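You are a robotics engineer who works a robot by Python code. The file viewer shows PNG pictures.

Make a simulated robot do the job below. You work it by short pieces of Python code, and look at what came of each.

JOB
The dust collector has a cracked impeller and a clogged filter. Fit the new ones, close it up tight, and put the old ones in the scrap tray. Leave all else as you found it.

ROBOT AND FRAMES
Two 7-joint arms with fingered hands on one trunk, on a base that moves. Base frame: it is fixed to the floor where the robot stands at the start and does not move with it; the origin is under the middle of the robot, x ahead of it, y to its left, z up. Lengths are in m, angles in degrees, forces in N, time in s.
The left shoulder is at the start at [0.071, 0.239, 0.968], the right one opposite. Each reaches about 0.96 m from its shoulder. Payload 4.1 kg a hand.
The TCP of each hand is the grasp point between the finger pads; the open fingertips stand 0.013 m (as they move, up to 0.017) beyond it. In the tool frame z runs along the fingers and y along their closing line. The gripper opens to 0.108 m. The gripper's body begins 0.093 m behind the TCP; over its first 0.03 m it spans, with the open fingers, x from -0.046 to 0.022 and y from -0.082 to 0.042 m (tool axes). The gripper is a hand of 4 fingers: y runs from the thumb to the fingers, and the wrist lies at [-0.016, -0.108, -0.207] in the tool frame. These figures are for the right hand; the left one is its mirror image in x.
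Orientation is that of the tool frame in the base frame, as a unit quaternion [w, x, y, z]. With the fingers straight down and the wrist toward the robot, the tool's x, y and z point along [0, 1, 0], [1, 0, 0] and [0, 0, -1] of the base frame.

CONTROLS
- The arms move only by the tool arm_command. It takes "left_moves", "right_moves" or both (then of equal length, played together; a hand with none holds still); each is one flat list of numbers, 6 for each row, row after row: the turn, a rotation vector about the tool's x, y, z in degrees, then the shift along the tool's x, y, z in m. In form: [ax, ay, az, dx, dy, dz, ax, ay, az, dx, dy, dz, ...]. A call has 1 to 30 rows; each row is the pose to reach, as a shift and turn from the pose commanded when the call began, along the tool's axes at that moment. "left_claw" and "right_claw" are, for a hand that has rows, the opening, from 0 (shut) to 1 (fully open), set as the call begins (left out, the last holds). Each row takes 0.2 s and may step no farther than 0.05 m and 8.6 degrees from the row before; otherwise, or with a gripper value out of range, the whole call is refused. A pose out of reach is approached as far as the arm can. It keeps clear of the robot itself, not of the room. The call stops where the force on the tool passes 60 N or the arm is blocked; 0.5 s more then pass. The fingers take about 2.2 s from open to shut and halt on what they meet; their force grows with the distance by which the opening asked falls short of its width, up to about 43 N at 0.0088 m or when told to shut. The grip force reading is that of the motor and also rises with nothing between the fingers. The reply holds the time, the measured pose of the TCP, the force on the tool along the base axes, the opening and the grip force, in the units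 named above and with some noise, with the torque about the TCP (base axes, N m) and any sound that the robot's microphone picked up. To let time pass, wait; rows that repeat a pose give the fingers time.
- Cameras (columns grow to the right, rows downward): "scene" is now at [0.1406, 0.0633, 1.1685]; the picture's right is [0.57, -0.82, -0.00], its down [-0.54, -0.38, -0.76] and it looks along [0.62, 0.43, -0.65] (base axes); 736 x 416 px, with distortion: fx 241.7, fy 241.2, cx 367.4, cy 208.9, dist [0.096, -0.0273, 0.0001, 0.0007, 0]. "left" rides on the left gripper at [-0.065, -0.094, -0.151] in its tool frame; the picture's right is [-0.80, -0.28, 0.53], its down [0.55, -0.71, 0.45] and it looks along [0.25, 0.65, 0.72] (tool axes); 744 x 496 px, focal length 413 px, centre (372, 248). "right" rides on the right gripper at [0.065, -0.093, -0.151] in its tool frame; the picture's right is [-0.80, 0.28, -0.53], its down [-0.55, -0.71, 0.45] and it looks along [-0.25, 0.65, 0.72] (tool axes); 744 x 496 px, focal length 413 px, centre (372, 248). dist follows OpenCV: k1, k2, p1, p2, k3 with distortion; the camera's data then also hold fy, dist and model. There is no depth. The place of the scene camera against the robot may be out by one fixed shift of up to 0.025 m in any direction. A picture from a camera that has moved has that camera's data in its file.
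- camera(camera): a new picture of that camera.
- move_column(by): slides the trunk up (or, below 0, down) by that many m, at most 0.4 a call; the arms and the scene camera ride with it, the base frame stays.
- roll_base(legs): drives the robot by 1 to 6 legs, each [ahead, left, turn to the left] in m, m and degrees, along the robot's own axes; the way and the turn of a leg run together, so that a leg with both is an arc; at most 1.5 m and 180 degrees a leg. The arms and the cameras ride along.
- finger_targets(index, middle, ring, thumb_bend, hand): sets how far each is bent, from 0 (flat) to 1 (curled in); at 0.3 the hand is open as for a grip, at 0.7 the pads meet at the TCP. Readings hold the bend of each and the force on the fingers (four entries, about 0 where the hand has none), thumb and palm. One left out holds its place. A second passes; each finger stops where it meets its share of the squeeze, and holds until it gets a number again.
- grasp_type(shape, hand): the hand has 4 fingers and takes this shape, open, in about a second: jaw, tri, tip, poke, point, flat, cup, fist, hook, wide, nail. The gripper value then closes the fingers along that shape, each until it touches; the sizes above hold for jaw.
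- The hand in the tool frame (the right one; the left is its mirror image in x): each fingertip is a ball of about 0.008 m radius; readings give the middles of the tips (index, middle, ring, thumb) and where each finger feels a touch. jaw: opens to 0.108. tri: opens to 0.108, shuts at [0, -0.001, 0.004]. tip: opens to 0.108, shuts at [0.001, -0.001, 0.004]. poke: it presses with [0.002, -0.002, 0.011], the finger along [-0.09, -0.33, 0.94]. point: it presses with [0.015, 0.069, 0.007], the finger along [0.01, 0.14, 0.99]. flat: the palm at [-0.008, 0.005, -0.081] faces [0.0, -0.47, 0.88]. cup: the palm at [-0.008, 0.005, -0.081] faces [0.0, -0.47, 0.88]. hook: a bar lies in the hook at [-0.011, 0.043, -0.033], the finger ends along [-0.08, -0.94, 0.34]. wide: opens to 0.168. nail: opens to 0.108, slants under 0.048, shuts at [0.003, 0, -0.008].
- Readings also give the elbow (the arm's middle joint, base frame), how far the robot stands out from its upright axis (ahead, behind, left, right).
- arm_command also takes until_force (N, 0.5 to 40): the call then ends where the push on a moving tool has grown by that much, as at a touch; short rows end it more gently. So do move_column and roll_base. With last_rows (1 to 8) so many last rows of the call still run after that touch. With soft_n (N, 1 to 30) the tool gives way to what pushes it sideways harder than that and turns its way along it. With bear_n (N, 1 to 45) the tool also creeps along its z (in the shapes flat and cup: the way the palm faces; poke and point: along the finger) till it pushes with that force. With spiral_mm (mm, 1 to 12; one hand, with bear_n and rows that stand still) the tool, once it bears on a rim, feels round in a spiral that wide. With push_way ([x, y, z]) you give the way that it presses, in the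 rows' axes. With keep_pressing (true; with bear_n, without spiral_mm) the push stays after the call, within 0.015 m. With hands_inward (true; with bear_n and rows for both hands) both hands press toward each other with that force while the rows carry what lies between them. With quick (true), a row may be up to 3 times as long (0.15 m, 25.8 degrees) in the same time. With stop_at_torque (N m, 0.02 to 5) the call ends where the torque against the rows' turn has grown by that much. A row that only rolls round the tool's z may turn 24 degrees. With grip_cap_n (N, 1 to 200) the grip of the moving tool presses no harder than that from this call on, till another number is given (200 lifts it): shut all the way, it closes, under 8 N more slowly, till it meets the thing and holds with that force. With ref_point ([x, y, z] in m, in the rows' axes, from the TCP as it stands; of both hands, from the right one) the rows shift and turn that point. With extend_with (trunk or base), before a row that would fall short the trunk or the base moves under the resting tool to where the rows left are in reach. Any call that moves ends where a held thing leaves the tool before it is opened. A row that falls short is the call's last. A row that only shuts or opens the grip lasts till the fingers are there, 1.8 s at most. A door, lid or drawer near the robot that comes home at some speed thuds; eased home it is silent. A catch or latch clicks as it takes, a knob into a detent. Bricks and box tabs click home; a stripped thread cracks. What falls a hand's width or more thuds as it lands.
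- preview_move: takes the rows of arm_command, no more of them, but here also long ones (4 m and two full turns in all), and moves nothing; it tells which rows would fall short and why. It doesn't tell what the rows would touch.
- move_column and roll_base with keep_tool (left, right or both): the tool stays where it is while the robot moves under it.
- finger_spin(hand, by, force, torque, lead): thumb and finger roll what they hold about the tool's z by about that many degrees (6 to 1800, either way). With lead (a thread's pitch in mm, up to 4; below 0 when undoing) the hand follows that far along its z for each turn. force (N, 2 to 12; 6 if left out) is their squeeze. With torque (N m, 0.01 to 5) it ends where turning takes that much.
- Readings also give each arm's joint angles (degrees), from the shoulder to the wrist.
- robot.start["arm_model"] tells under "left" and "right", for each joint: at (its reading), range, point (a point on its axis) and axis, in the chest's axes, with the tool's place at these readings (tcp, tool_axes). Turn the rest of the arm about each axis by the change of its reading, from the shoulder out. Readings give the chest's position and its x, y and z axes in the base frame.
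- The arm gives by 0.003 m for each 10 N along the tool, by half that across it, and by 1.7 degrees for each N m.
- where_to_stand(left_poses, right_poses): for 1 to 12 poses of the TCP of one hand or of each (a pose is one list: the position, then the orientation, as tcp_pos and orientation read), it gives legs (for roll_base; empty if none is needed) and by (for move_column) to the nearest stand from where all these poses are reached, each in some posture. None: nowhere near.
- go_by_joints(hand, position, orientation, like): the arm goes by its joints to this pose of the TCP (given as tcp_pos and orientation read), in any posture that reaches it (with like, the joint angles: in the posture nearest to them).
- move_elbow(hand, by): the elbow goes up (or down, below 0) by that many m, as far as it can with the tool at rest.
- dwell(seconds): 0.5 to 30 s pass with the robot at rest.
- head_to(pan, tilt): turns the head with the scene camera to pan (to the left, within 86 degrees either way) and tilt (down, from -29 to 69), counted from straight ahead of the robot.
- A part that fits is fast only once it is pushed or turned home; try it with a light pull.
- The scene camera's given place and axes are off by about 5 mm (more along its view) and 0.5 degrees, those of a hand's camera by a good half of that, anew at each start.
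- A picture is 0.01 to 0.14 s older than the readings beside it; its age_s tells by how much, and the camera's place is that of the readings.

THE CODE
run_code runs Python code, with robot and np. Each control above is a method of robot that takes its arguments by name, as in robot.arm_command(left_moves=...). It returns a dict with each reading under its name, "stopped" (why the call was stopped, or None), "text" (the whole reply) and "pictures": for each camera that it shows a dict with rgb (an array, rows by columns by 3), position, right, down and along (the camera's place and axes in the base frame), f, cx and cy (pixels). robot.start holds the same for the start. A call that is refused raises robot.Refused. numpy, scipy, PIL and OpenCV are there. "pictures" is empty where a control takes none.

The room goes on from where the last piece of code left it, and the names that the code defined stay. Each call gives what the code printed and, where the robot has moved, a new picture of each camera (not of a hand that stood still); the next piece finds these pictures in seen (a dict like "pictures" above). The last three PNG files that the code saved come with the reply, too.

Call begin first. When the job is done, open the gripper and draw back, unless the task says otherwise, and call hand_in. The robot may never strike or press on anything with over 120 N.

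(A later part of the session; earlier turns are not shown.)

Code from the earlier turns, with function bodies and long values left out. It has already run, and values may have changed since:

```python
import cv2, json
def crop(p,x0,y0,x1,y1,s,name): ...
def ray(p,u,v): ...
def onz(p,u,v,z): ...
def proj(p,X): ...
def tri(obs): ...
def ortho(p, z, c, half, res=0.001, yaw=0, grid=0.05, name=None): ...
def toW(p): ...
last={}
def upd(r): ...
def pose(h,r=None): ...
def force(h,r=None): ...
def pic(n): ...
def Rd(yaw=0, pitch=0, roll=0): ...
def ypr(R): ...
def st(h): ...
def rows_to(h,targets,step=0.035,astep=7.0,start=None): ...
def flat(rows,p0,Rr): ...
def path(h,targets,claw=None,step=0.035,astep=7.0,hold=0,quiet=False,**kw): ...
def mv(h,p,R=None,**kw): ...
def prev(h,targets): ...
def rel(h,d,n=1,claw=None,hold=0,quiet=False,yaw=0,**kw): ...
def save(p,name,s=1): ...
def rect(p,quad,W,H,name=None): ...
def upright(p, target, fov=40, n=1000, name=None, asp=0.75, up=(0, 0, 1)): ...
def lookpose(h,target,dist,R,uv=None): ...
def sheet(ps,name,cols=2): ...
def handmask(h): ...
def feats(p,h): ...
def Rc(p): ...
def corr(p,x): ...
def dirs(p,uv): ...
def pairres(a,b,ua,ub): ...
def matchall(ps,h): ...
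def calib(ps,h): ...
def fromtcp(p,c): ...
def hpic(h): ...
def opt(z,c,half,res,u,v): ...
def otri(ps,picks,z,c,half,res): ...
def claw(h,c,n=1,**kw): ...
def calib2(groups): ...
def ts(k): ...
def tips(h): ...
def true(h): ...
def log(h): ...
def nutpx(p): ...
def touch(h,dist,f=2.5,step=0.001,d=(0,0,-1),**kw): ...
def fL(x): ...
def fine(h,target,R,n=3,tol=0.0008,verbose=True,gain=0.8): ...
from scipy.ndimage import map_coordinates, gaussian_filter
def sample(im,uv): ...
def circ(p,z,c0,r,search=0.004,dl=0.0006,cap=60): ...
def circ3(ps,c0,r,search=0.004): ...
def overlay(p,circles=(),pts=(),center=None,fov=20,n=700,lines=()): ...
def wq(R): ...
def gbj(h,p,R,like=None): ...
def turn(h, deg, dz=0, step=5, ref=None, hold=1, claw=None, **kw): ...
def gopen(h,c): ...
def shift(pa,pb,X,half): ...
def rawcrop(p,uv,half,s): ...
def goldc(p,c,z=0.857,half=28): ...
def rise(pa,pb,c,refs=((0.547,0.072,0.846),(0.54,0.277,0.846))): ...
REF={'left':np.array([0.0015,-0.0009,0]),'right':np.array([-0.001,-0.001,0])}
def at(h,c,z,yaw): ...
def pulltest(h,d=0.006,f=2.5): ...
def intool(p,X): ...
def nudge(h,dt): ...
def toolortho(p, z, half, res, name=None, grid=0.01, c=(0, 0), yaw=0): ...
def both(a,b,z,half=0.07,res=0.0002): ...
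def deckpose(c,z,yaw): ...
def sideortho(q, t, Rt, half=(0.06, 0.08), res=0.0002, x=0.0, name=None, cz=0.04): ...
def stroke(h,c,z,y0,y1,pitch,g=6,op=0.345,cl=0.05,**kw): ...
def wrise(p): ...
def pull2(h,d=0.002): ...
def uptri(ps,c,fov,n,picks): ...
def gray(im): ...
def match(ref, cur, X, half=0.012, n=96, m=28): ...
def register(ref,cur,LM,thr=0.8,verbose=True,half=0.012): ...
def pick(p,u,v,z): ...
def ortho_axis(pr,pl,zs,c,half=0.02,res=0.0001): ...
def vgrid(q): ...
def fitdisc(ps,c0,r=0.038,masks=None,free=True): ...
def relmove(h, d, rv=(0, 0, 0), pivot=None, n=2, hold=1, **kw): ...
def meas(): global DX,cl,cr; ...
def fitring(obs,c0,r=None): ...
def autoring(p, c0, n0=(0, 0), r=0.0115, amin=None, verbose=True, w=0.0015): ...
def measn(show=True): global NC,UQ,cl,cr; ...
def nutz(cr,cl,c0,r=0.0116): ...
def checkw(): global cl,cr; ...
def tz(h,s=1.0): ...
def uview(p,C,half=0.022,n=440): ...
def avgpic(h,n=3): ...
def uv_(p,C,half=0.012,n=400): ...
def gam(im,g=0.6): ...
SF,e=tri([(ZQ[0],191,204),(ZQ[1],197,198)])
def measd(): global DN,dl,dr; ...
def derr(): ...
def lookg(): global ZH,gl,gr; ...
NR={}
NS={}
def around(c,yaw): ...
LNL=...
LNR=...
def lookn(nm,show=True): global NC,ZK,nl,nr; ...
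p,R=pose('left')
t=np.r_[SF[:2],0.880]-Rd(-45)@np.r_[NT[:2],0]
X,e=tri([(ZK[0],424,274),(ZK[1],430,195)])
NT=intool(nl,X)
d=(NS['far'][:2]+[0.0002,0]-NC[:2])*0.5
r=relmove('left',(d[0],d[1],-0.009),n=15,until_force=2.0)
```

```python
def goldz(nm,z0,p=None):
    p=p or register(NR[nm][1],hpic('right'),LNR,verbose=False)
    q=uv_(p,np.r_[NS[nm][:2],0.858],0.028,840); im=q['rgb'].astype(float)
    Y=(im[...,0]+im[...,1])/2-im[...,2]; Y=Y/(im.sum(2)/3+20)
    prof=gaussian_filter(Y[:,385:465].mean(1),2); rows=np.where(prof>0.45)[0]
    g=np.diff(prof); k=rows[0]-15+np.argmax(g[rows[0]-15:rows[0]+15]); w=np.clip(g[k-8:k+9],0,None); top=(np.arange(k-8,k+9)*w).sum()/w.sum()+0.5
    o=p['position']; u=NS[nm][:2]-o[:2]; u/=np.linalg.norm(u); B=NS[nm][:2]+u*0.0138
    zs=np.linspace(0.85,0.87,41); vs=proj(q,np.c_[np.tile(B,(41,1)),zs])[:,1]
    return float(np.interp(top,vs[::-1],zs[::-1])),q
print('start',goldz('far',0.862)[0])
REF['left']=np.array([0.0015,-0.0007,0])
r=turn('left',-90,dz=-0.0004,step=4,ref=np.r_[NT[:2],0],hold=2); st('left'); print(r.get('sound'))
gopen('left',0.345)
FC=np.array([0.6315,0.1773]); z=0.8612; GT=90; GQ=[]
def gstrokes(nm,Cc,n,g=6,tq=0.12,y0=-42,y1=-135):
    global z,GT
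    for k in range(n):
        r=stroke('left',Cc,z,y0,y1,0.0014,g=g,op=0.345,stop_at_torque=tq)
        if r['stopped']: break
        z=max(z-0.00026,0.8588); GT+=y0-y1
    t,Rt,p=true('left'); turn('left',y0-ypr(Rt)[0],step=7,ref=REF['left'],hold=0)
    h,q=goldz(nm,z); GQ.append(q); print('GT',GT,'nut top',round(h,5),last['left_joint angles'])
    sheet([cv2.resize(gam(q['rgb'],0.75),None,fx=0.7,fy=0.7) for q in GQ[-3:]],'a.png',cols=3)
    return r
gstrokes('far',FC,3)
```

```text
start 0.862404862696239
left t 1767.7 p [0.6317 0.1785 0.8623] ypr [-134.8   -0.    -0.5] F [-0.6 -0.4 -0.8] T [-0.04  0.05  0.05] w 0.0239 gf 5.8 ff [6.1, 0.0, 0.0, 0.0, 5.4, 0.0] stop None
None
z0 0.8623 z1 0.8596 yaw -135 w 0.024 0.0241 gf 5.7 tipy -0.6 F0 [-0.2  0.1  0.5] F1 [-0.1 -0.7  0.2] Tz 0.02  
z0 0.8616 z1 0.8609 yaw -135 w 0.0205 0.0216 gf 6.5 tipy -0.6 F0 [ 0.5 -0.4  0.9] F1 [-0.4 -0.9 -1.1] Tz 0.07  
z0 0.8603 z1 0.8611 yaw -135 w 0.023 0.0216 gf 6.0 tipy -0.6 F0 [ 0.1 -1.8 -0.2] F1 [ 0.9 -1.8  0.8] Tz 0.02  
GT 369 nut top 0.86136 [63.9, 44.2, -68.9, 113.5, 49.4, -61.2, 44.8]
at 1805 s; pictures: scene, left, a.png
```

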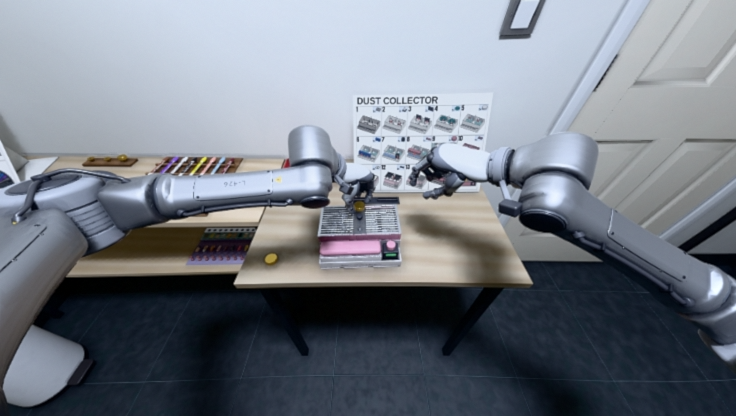

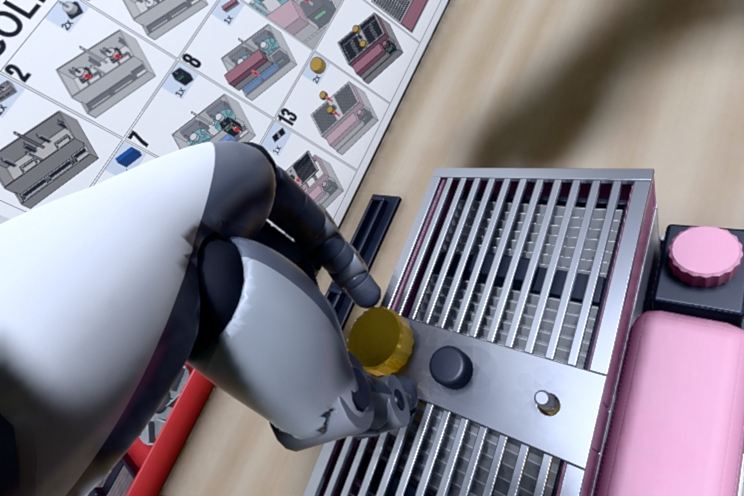

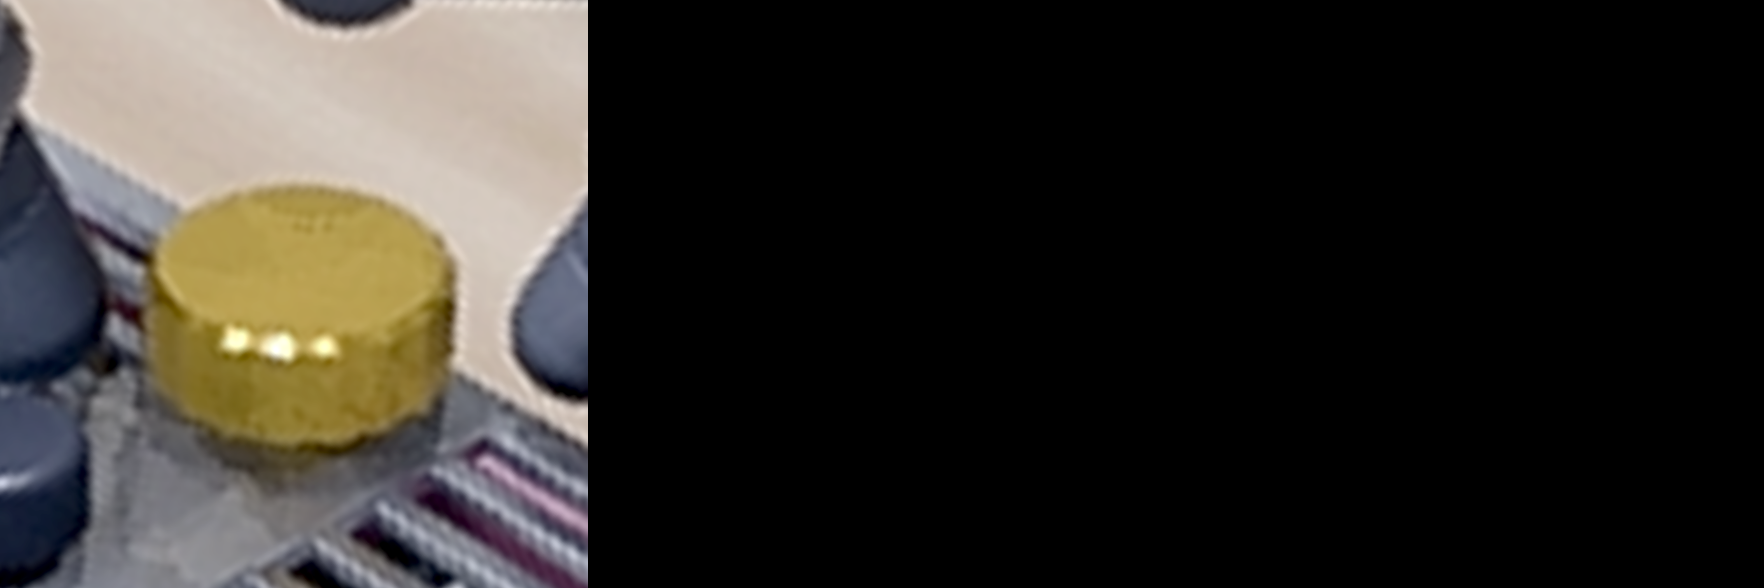

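```python
r=gstrokes('far',FC,3)
if not r['stopped']: r=gstrokes('far',FC,3)
```

```text
z0 0.8600 z1 0.8595 yaw -135 w 0.0209 0.0201 gf 6.4 tipy 0.3 F0 [ 1.9 -0.4 -0.4] F1 [ 2.4 -0.7  0.1] Tz 0.01  
z0 0.8608 z1 0.8586 yaw -135 w 0.0219 0.0212 gf 5.9 tipy -0.4 F0 [ 1.2 -0.1 -0.2] F1 [-0.3 -0.5  0.7] Tz 0.07  
z0 0.8592 z1 0.8594 yaw -135 w 0.0234 0.0226 gf 5.7 tipy -0.9 F0 [ 1.1 -0.7 -0.9] F1 [ 0.3 -0.3  0.6] Tz 0.02  
GT 648 nut top 0.8607 [70.2, 47.0, -77.7, 113.9, 49.9, -54.8, 49.9]
z0 0.8591 z1 0.8592 yaw -135 w 0.02 0.0205 gf 6.0 tipy 0.0 F0 [ 0.6 -1.   0. ] F1 [-0.3  0.3  0.4] Tz 0.03  
z0 0.8601 z1 0.8588 yaw -135 w 0.0238 0.0241 gf 6.2 tipy -1.5 F0 [ 0.7 -1.  -0.7] F1 [ 1.1 -0.5 -0.3] Tz 0.02  
z0 0.8593 z1 0.8586 yaw -135 w 0.0256 0.0253 gf 6.0 tipy -0.7 F0 [0.4 0.7 0.8] F1 [-0.3  2.1  3.2] Tz 0.11  
GT 927 nut top 0.85999 [78.6, 48.7, -88.1, 114.0, 50.4, -47.7, 56.2]
at 1873 s; pictures: scene, left, a.png
```

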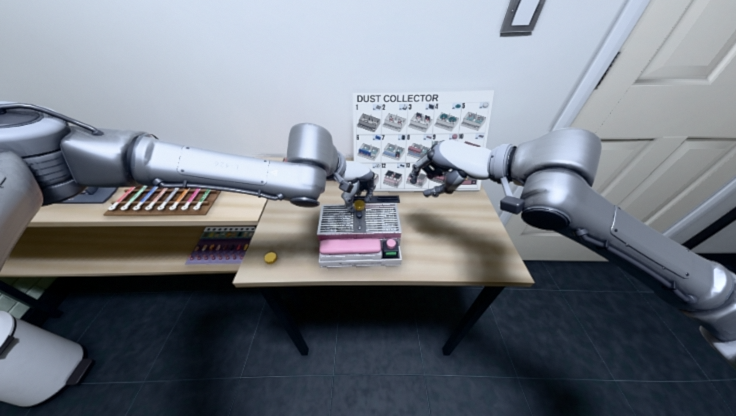

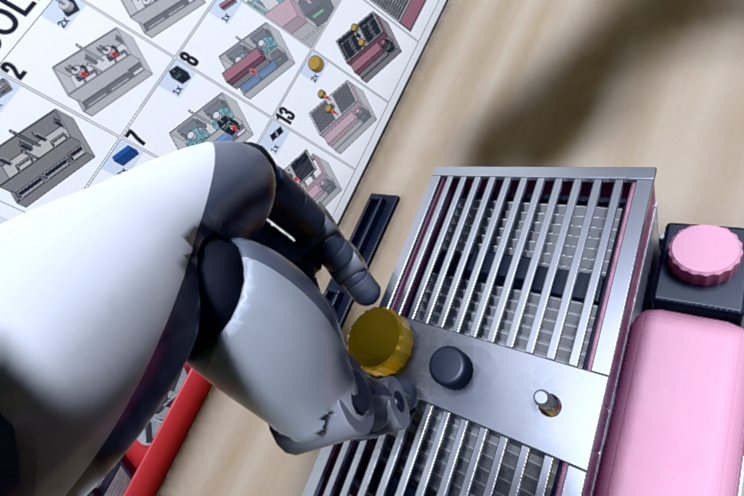

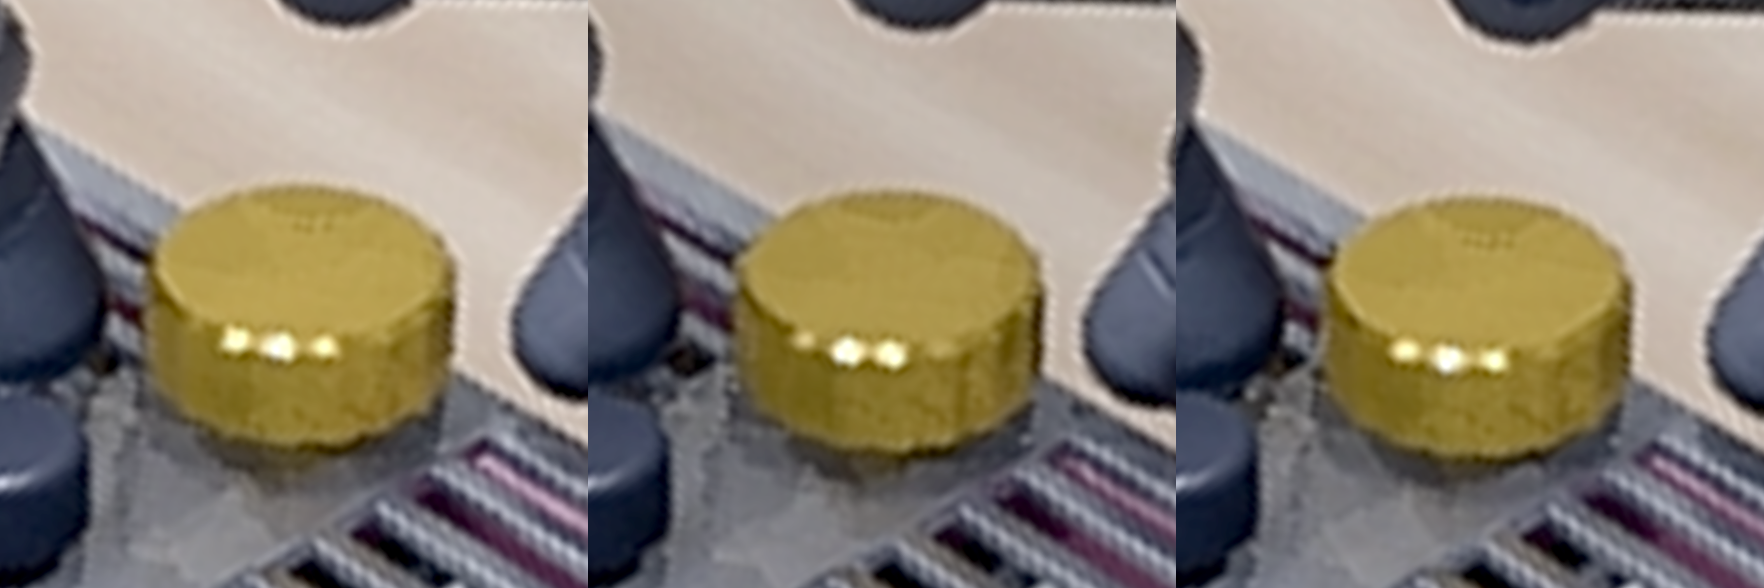

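```python
relmove('left',(0,0,0.03),n=4)
r=upd(robot.move_elbow(hand='left',by=-0.17)); print(last['left_joint angles'],last['left_elbow'])
def snug(nm,Cc,zz,g=8,y0=-48,steps=(10,10,10,10,10,10,10,10),tmax=0.12,tq=0.15):
    global GT
    fine('left',*at('left',Cc,zz,y0),n=3,verbose=False)
    T0=tz('left')[0]
    claw('left',0.05,n=2,grip_cap_n=g); print('free',T0,'grip',tz('left'),force('left').round(1),last['left_grip_width'],last['left_touch'][0],last['left_touch'][3])
    for s in steps:
        r=turn('left',-s,dz=-s/360*0.001,step=2,ref=REF['left'],hold=1,stop_at_torque=tq); T=tz('left'); GT+=s
        print(s,ypr(pose('left')[1]).round(0)[0],T,force('left').round(1),last['left_grip_width'],r['stopped'] or '',r.get('sound') or '')
        if r['stopped'] or T[0]-T0>tmax: break
    gopen('left',0.345)
    t,Rt,p=true('left'); turn('left',-42-ypr(Rt)[0],step=7,ref=REF['left'],hold=0)
    h,q=goldz(nm,zz); GQ.append(q); print('GT',GT,'nut top',round(h,5))
    sheet([cv2.resize(gam(q['rgb'],0.75),None,fx=0.7,fy=0.7) for q in GQ[-3:]],'a.png',cols=3)
    return T[0]-T0
fine('left',*at('left',FC,0.872,-48),n=1,verbose=False)
snug('far',FC,0.8595)
```

```text
[56.1, 37.7, -51.9, 114.2, 50.1, -75.6, 35.4] [0.1491, 0.6661, 0.9938]
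free -0.01 grip (-0.003, 0.017) [-1.2 -1.   0.5] 0.0246 [0.0011, 0.0139, 0.0041] [0.0027, -0.0153, 0.0033]
10 -58.0 (0.0, 0.014) [-2.2 -2.4  0.5] 0.0215  
10 -68.0 (0.013, 0.021) [-1.1 -1.   0.5] 0.0229  
10 -78.0 (0.033, 0.005) [-1.7 -1.2  0. ] 0.022  
10 -88.0 (-0.003, 0.012) [-1.4 -2.2 -0.4] 0.022  
10 -98.0 (0.033, 0.021) [-2.6  1.9  0.2] 0.0228  
10 -108.0 (0.037, 0.005) [-1.   0.3  0. ] 0.0228  
10 -118.0 (0.037, 0.005) [-2.1  0.6  0.5] 0.0228  
10 -128.0 (0.02, 0.016) [-0.9  2.  -0.4] 0.0228  
GT 1007 nut top 0.85981
at 1913 s; pictures: scene, a.png
```

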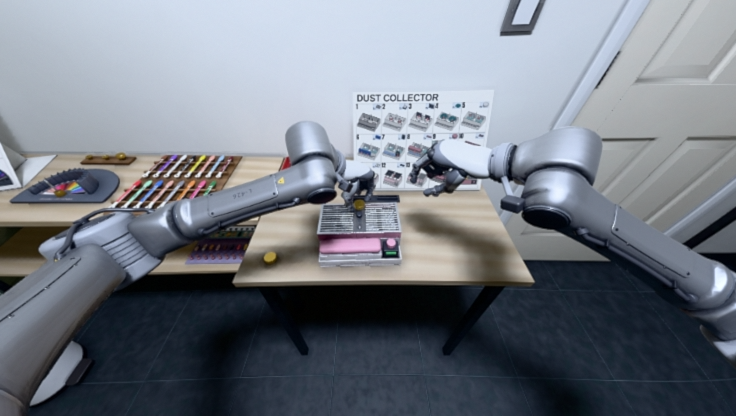

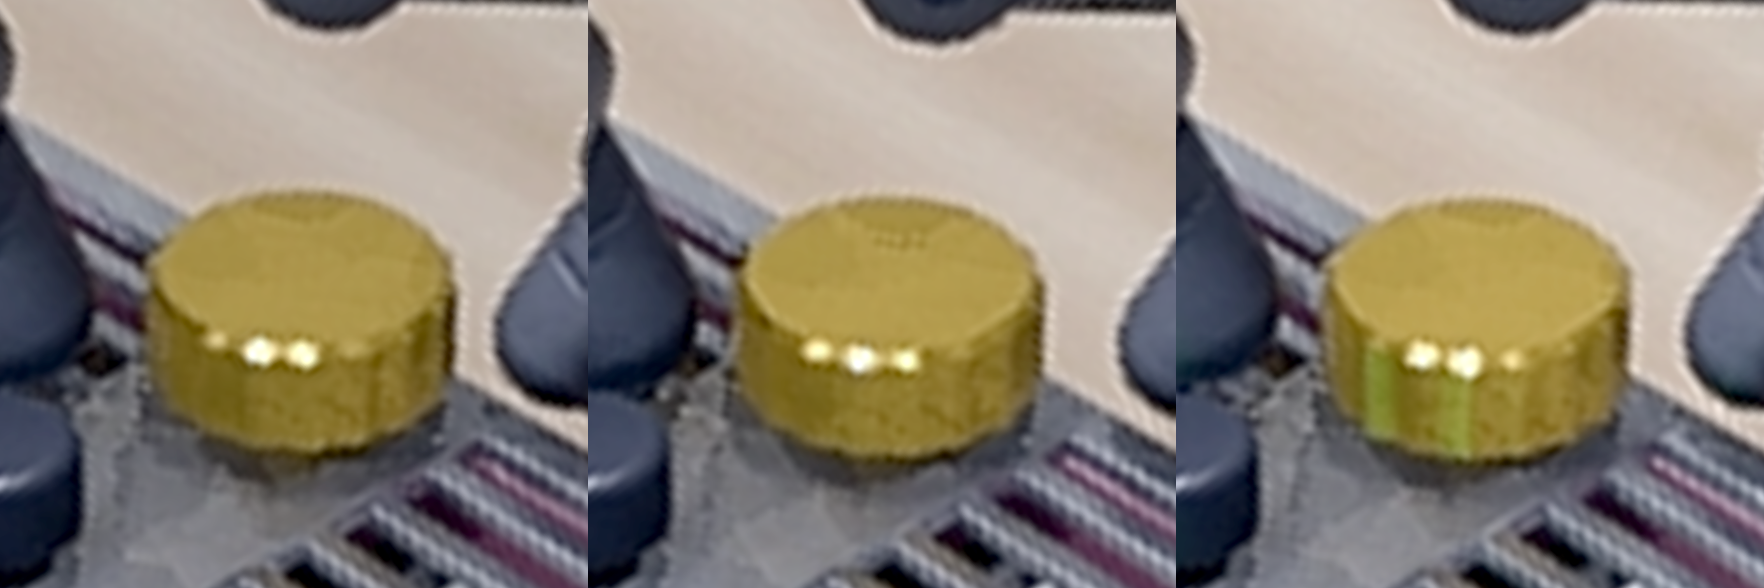

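```python
FC=np.array([0.6310,0.1772])
for k in range(4):
    z=0.8595
    r=gstrokes('far',FC,1,g=7,tq=0.10)
    if r['stopped']: break
```

```text
z0 0.8601 z1 0.8601 yaw -135 w 0.0201 0.0203 gf 6.8 tipy -1.1 F0 [ 0.6 -0.8  0.6] F1 [-0.  -0.1  0.9] Tz 0.01  
GT 1100 nut top 0.85952 [55.4, 38.7, -56.3, 113.6, 47.1, -70.9, 36.9]
z0 0.8586 z1 0.8603 yaw -135 w 0.0224 0.0235 gf 6.7 tipy -0.7 F0 [0.5 0.3 0.4] F1 [1.6 2.4 0.2] Tz 0.02  
GT 1193 nut top 0.85933 [56.7, 39.9, -58.0, 113.6, 48.3, -69.4, 38.1]
z0 0.8592 z1 0.8591 yaw -135 w 0.0254 0.0261 gf 7.5 tipy -0.2 F0 [-0.2  0.3 -0.6] F1 [-0.1  1.6  0.5] Tz 0.03  
GT 1286 nut top 0.85901 [58.5, 40.8, -60.4, 113.4, 48.8, -67.9, 39.5]
z0 0.8594 z1 0.8587 yaw -135 w 0.0285 0.027 gf 7.4 tipy 1.0 F0 [-0.6  1.7 -0.4] F1 [ 0.1  3.7 -0.2] Tz 0.04  
GT 1379 nut top 0.85884 [60.1, 42.2, -62.4, 113.9, 49.6, -66.2, 40.7]
at 1959 s; pictures: scene, a.png
```

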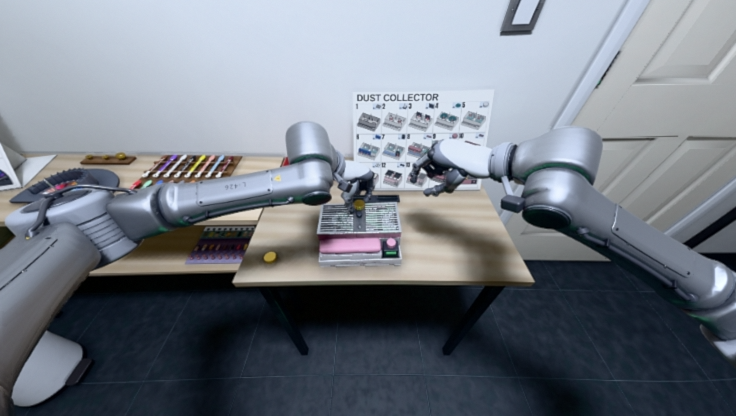

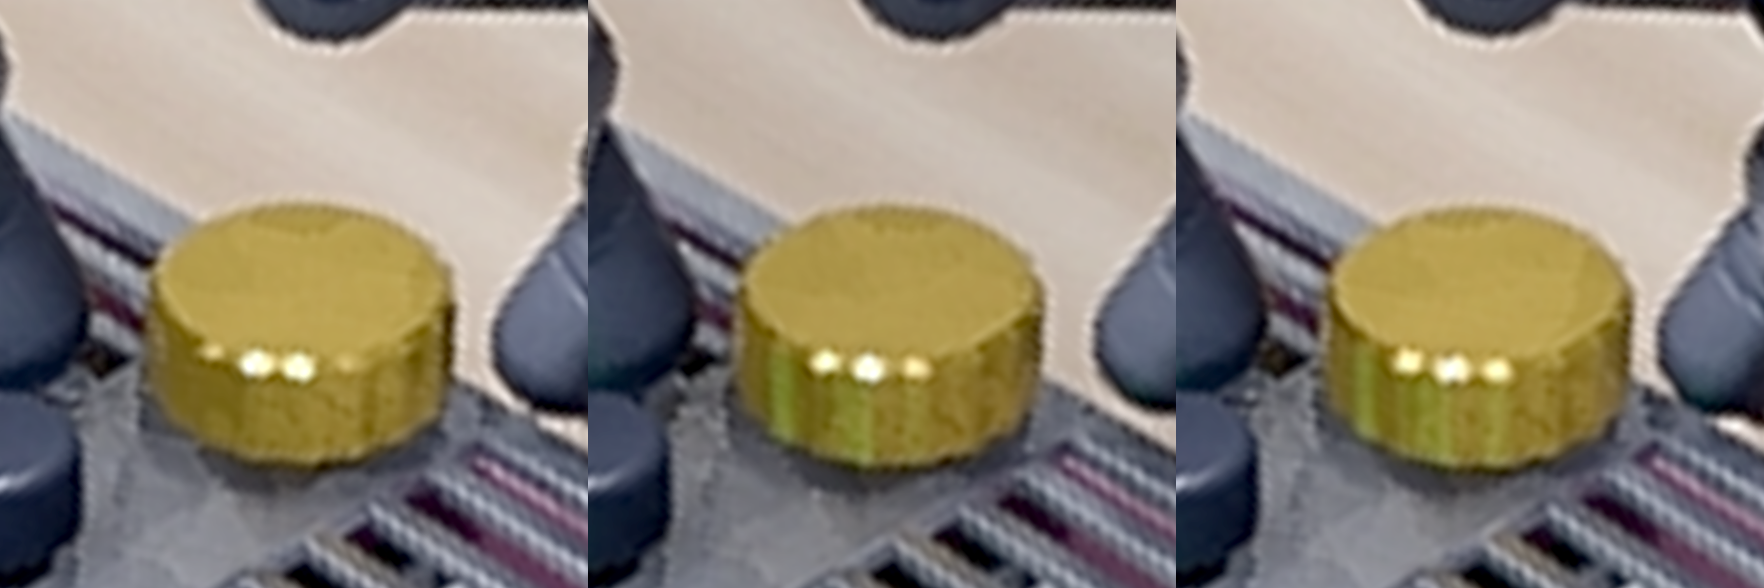

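```python
FC=np.array([0.6314,0.1777])
for k in range(5):
    z=0.8592
    r=gstrokes('far',FC,1,g=7,tq=0.10,y0=-44,y1=-114)
    if r['stopped']: break
```

```text
z0 0.8591 z1 0.8589 yaw -114 w 0.024 0.0234 gf 7.1 tipy -1.0 F0 [-0.1  1.1  1.7] F1 [-0.   1.7 -0.1] Tz 0.03  
GT 1449 nut top 0.85868 [61.6, 43.0, -64.3, 113.5, 50.9, -63.7, 39.4]
z0 0.8600 z1 0.8587 yaw -114 w 0.0282 0.0281 gf 4.3 tipy -0.6 F0 [ 1.3  1.7 -0.6] F1 [-0.9  2.1  0.5] Tz 0.02  
GT 1519 nut top 0.85852 [62.4, 43.6, -66.4, 113.5, 50.2, -62.1, 40.9]
z0 0.8596 z1 0.8593 yaw -111 w 0.0258 0.0258 gf 7.3 tipy -0.7 F0 [-1.5  0.4  0.1] F1 [-0.3  1.3  0. ] Tz 0.06 stopped in row 14 (left hand): the torque grew by the amount asked; the commanded pose is now the measured one 
GT 1519 nut top 0.85845 [64.1, 44.4, -67.7, 113.6, 51.4, -61.0, 41.7]
at 1988 s; pictures: scene, a.png
```

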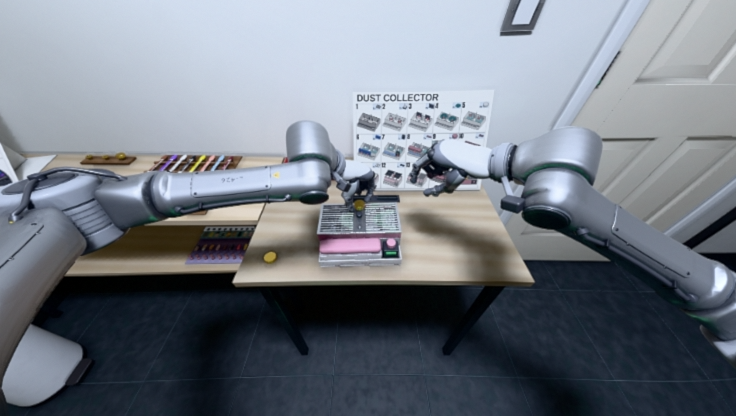

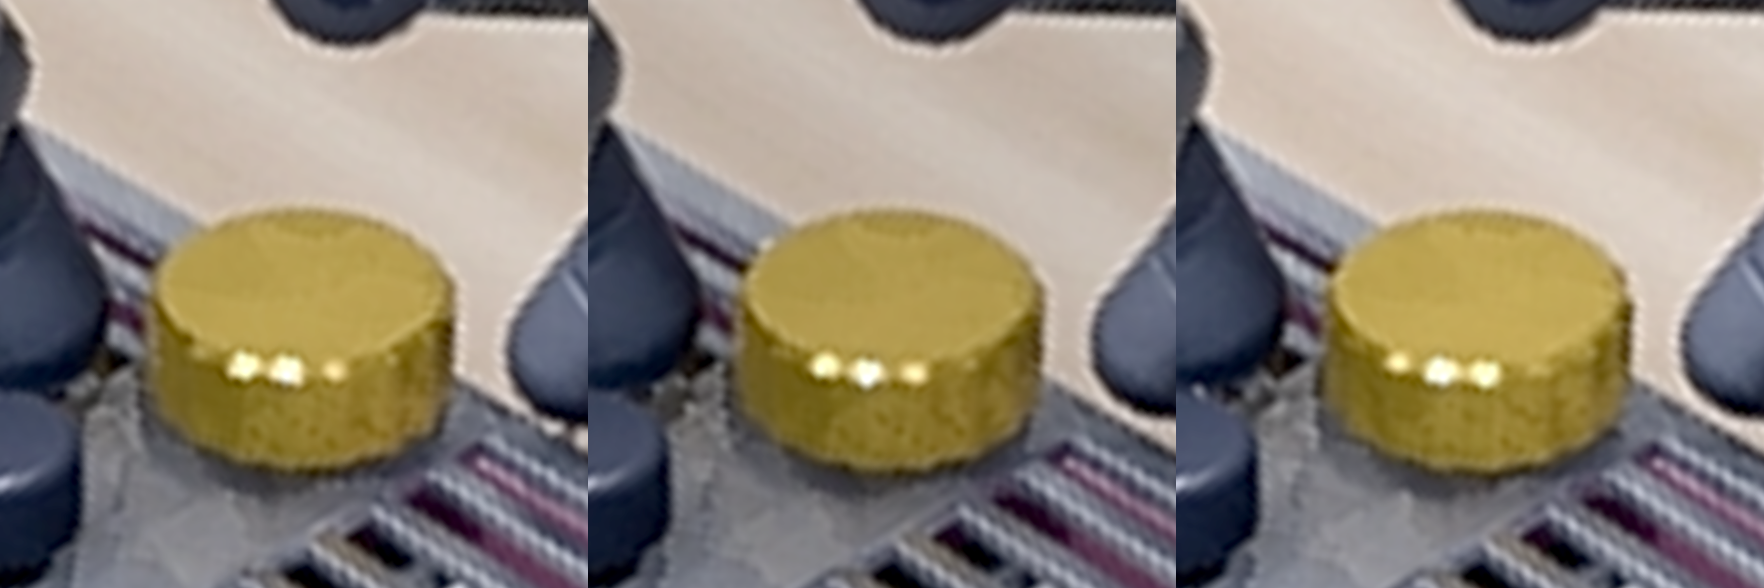

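```python
GT=1586
snug('far',FC,0.8592,g=10,steps=(6,6,6,6,6,6,6,6),tmax=0.13,tq=0.16)
```

```text
free -0.02 grip (0.013, 0.037) [ 1.4 -0.7  2.4] 0.0218 [0.0002, 0.0172, 0.0065] [0.0011, -0.0127, 0.0019]
6 -54.0 (0.11, 0.014) [-0.1 -1.5  2. ] 0.0222  
6 -60.0 (0.157, 0.005) [ 1.8 -1.1  3.1] 0.0226  
GT 1598 nut top 0.85843
at 2002 s; pictures: scene, a.png
```

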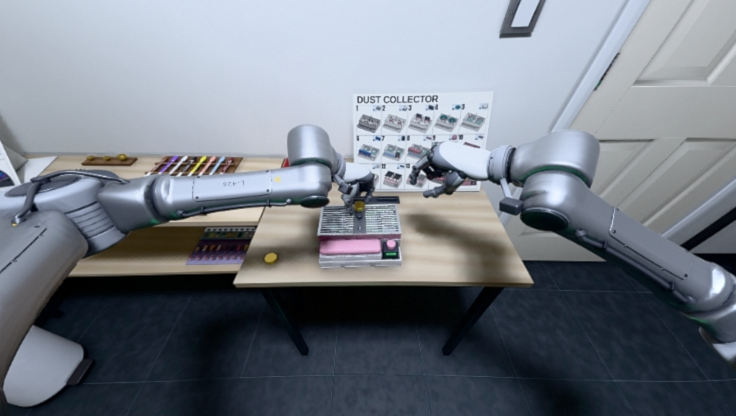

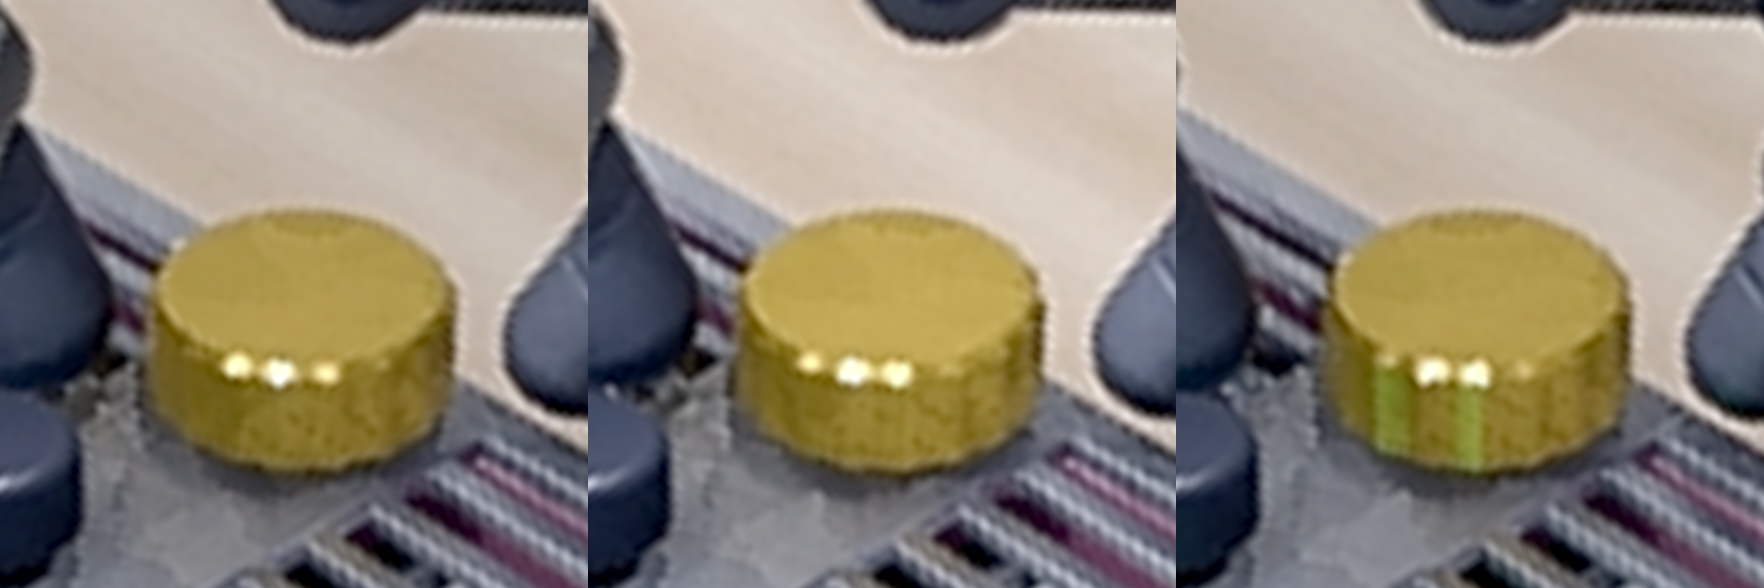

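```python
relmove('left',(0,0,0.045),n=6)
r=upd(robot.move_elbow(hand='left',by=-0.12)); print(last['left_joint angles'],last['left_elbow'])
REF['left']=np.array([0.0010,-0.0016,0])
path('left',[((0.60,0.28,0.91),Rd(-45)),((0.525,0.40,0.89),Rd(-45)),((0.521,0.403,0.84),Rd(-45))],step=0.025)
a=hpic('left'); c,s=circ(a,0.774,(0.521,0.403),0.0138,0.008); print(c,s)
b=fine('left',*at('left',c,0.803,-45),n=2); c2,s=circ(b,0.774,c,0.0138,0.004); print(c2,s,last['left_joint angles'])
save(np.hstack([ortho(a,0.774,c,0.03,0.0001,grid=0.01),ortho(b,0.774,c2,0.03,0.0001,grid=0.01)]),'c.png')
a,c4=around(c2,-45)
```

```text
[51.8, 31.9, -43.0, 114.5, 47.6, -83.8, 30.1] [0.1539, 0.6375, 0.959]
left t 2009.0 p [0.5225 0.4036 0.8433] ypr [-44.6  -0.1   0.5] F [ 0.4  0.5 -0.2] T [ 0.01 -0.    0.  ] w 0.0368 gf 0.0 ff [0.0, 0.1, 0.0, 0.0, 0.1, 0.0] stop None
[0.5217 0.4055 0.774 ] 8.10637890001257
left true [0.5228 0.4033 0.8045] err mm [-0.6  0.4 -1.5] ypr [-45.2   0.   -0.3] F [ 0.2 -0.7 -0.5] it 2
[0.5211 0.4052 0.774 ] 5.897559276889036 [17.0, 56.7, -25.4, 130.6, 56.5, -68.6, 8.9]
left true [0.5215 0.4044 0.7873] err mm [ 0.  -1.  -0.3] ypr [-45.2   0.   -0.2] F [-0.1  0.  -0.2] it 2
[0.5216 0.4065 0.774 ] [ 0.0016 -0.0015  0.0133]
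left true [0.5214 0.4042 0.7825] err mm [ 0.6  0.5 -1.5] ypr [-45.2   0.   -0.5] F [-0.5  0.8  0.5] it 2
left t 2017.0 p [0.5207 0.4041 0.7732] ypr [-45.2  -0.1  -0.3] F [ 0.7 -0.2 -0.4] T [0.   0.01 0.01] w 0.0333 gf 10.4 ff [5.6, 0.1, 0.0, 0.0, 5.3, 0.0] stop stopped in row 15 (left hand): the force on the tool changed by as much as was asked; the commanded pose now lies on the row's line, as far along as the tool got
[0.5205 0.4041 0.7719] [-45.2267  -0.017   -0.3112]
[[-0.0007, 0.0197, 0.0033], [0.0088, -0.0042, -0.0548], [0.0274, -0.0071, -0.0631], [0.0007, -0.0194, 0.0022]] [[-0.0007, 0.0148, 0.0022], None, None, [0.0009, -0.0129, 0.001]]
[0.5203 0.4052 0.774 ] [ 0.0006 -0.0009 -0.0021]
at 2017 s; pictures: scene, left, c.png, a.png
```

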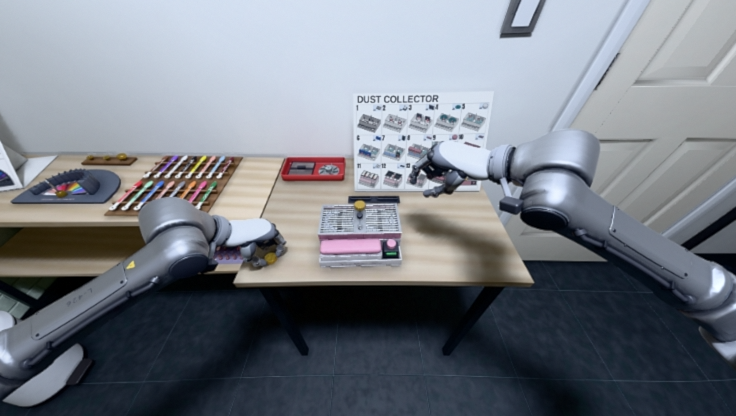

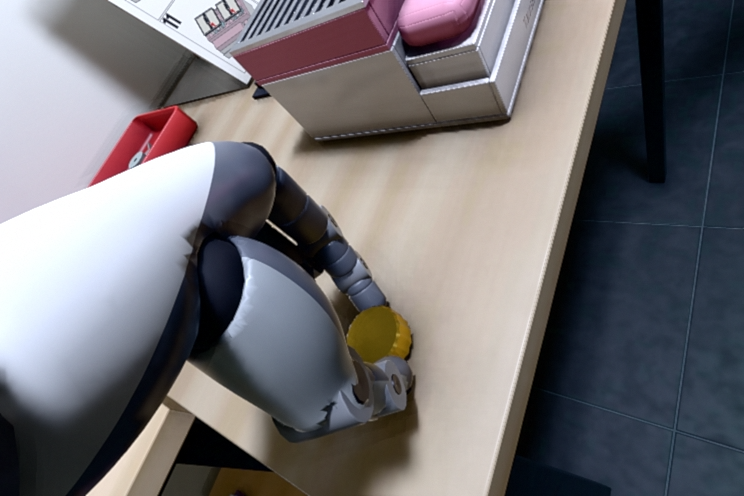

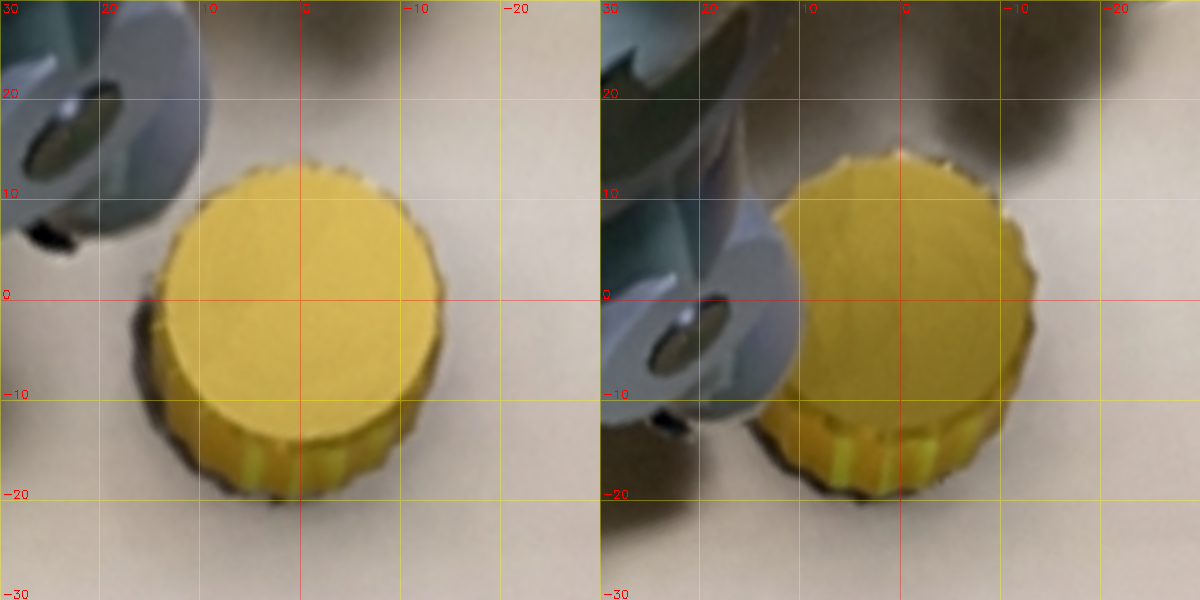

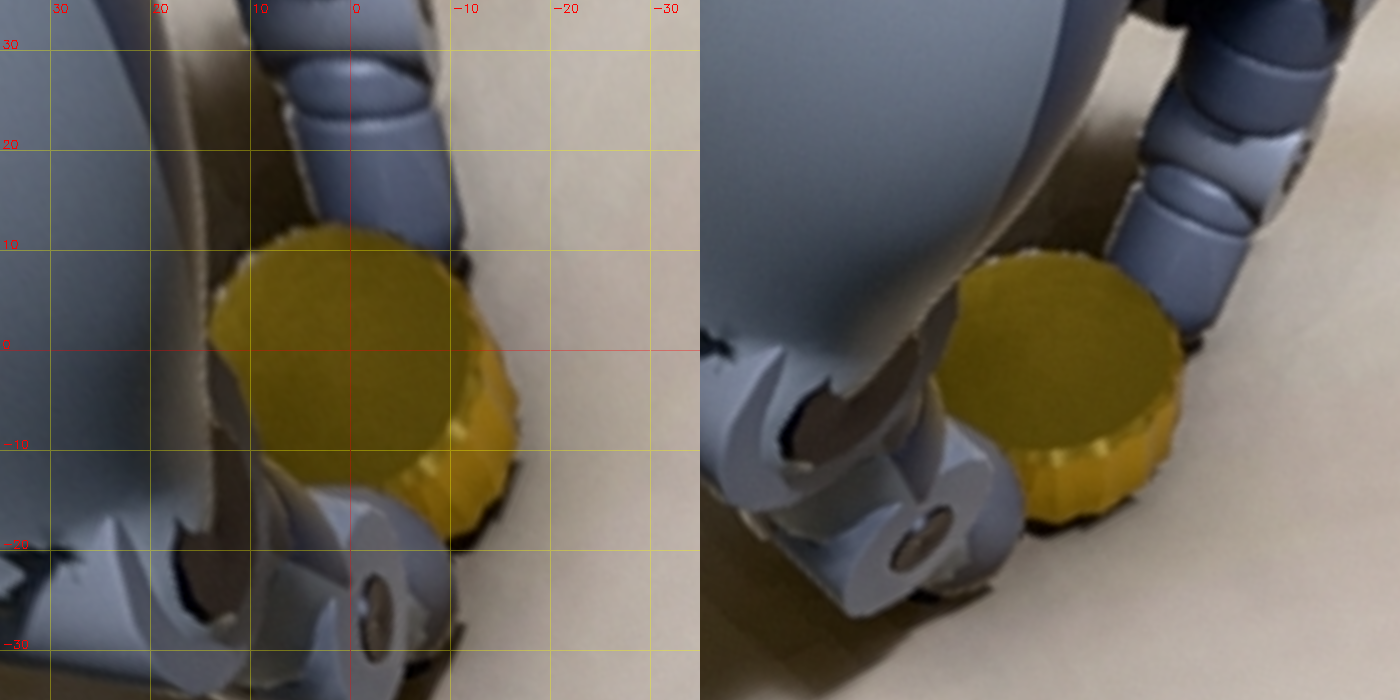

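```python
relmove('left',(0,0,0.0005),n=1)
gopen('left',0.36); st('left'); KN0=hpic('left'); print(last['left_fingertips'])
claw('left',0.05,n=6,grip_cap_n=6); st('left'); KN1=hpic('left'); print(KN1['ttrue'],last['left_fingertips'], last.get('left_touch'))
rel('left',(0,0,0.014),n=7,hold=2); KN2=hpic('left'); print(KN2['ttrue'],last['left_fingertips'], last.get('left_touch'))
save(np.hstack([toolortho(q,0.0005,0.028,0.0001,grid=0.005) for q in (KN0,KN1,KN2)]),'a.png')
```

```text
left t 2018.7 p [0.5208 0.4041 0.7737] ypr [-45.2  -0.   -0.3] F [-0.5  0.8  0. ] T [-0.01 -0.03  0.01] w 0.0401 gf 0.0 ff [0.6, 0.1, 0.1, 0.0, 0.0, 0.1] stop None
[[-0.0002, 0.0281, 0.0043], [0.009, -0.0039, -0.0512], [0.0266, -0.0083, -0.0602], [0.0021, -0.0265, 0.0025]]
left t 2020.7 p [0.5214 0.4035 0.7725] ypr [-45.2  -0.   -0.3] F [-0.3 -0.5  0.4] T [-0.01  0.   -0.02] w 0.0238 gf 6.1 ff [7.2, 0.0, 0.0, 0.0, 5.4, 0.0] stop None
[0.5198 0.404  0.7734] [[0.0002, 0.0192, 0.0041], [0.0088, -0.003, -0.0626], [0.0272, -0.0062, -0.0694], [0.0012, -0.0201, 0.0028]] [[-0.0011, 0.0165, 0.0047], None, None, [0.0015, -0.013, 0.0019]]
left t 2022.5 p [0.5205 0.4043 0.7875] ypr [-45.2  -0.   -0.3] F [-0.8  0.1 -1. ] T [ 0.01 -0.02  0.01] w 0.0238 gf 5.8 ff [5.7, 0.0, 0.1, 0.1, 5.5, 0.0] stop None
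[0.5196 0.4041 0.7871] [[0.0002, 0.0192, 0.0041], [0.0088, -0.003, -0.0626], [0.027, -0.0051, -0.0706], [0.0012, -0.0201, 0.0028]] [[0.0, 0.014, 0.0035], None, None, [0.0013, -0.0121, 0.0017]]
at 2023 s; pictures: scene, left, a.png
```

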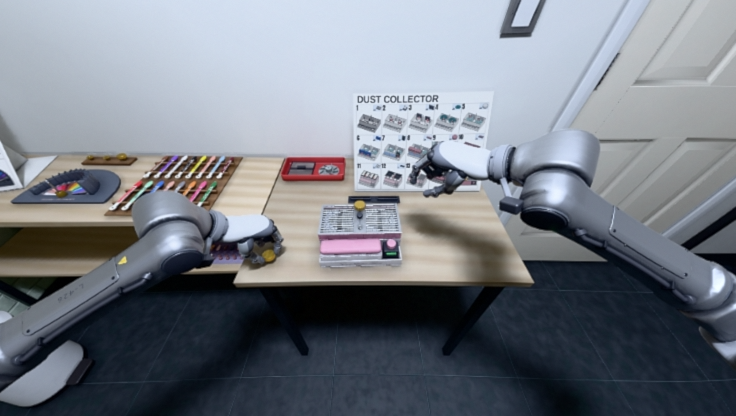

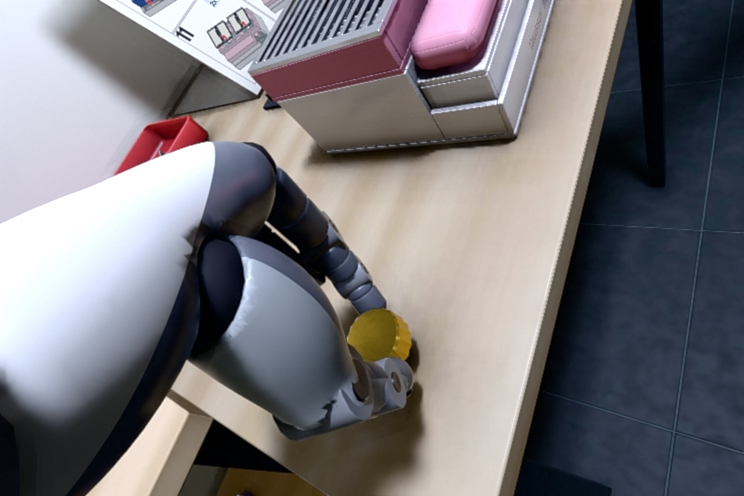

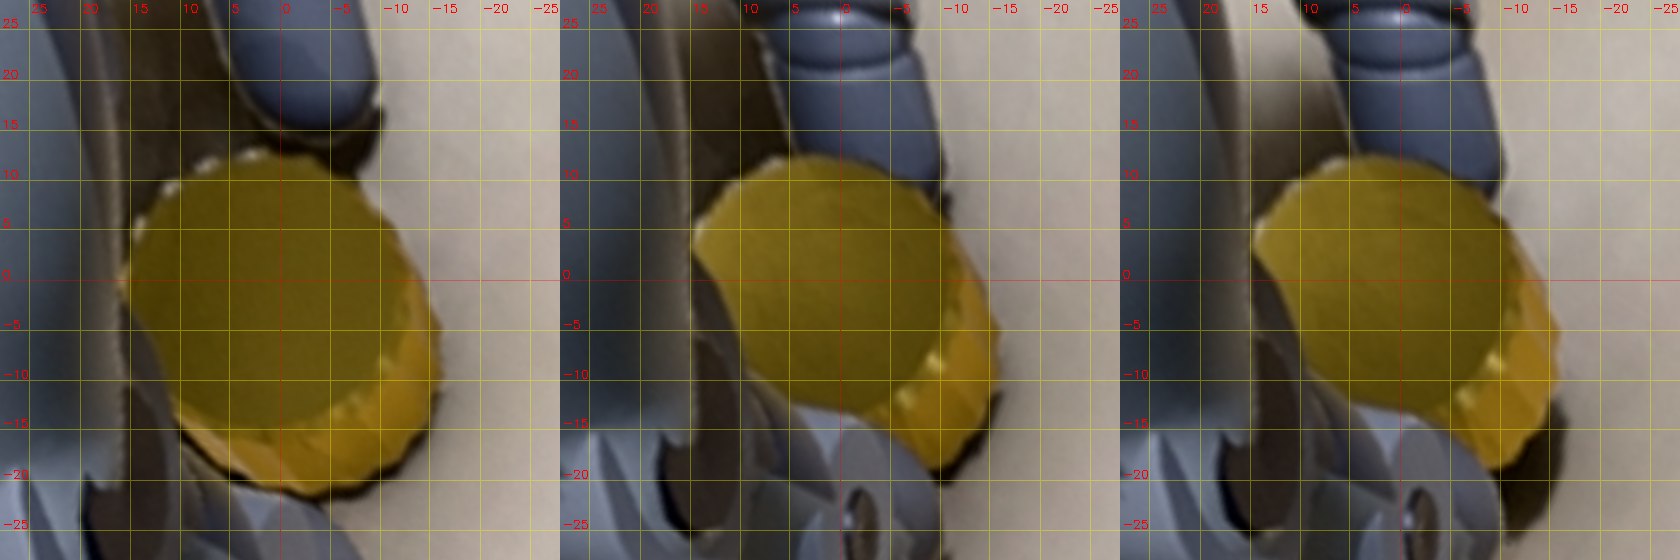

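```python
NT=np.array([0.0028,0.0003,0.0])
p,R=pose('left')
t=np.r_[NS['near'][:2],0.880]-Rd(-45)@np.r_[NT[:2],0]
path('left',[(np.r_[p[:2],0.88],Rd(-45)),((0.55,0.28,0.905),Rd(-45)),(t+[0,0,0.02],Rd(-45))],step=0.018,hold=1)
fine('left',t,Rd(-45),n=3); print(last['left_touch'],last['left_joint angles'])
lookn('near')
```

```text
left t 2027.9 p [0.5576 0.1742 0.8993] ypr [-45.    0.3  -0. ] F [ 0.7  0.6 -0.1] T [0.01 0.01 0.01] w 0.0237 gf 5.9 ff [5.8, 0.1, 0.0, 0.0, 5.7, 0.0] stop None
left true [0.5582 0.1727 0.8807] err mm [-0.7  0.7 -0.7] ypr [-45.2   0.2  -0.1] F [ 0.5  0.1 -0.3] it 3
[[0.0008, 0.0144, 0.0031], None, None, [0.002, -0.0125, 0.0022]] [46.2, 33.6, -45.7, 126.4, 44.1, -85.9, 34.0]
nut [0.56   0.1756 0.8821] off [ 0.2  0.4 28.3] tcp [0.5578 0.1738 0.8821] [-45.1   0.   -0. ] F [ 0.5  0.1 -0.3]
at 2031 s; pictures: scene, left, a.png
```

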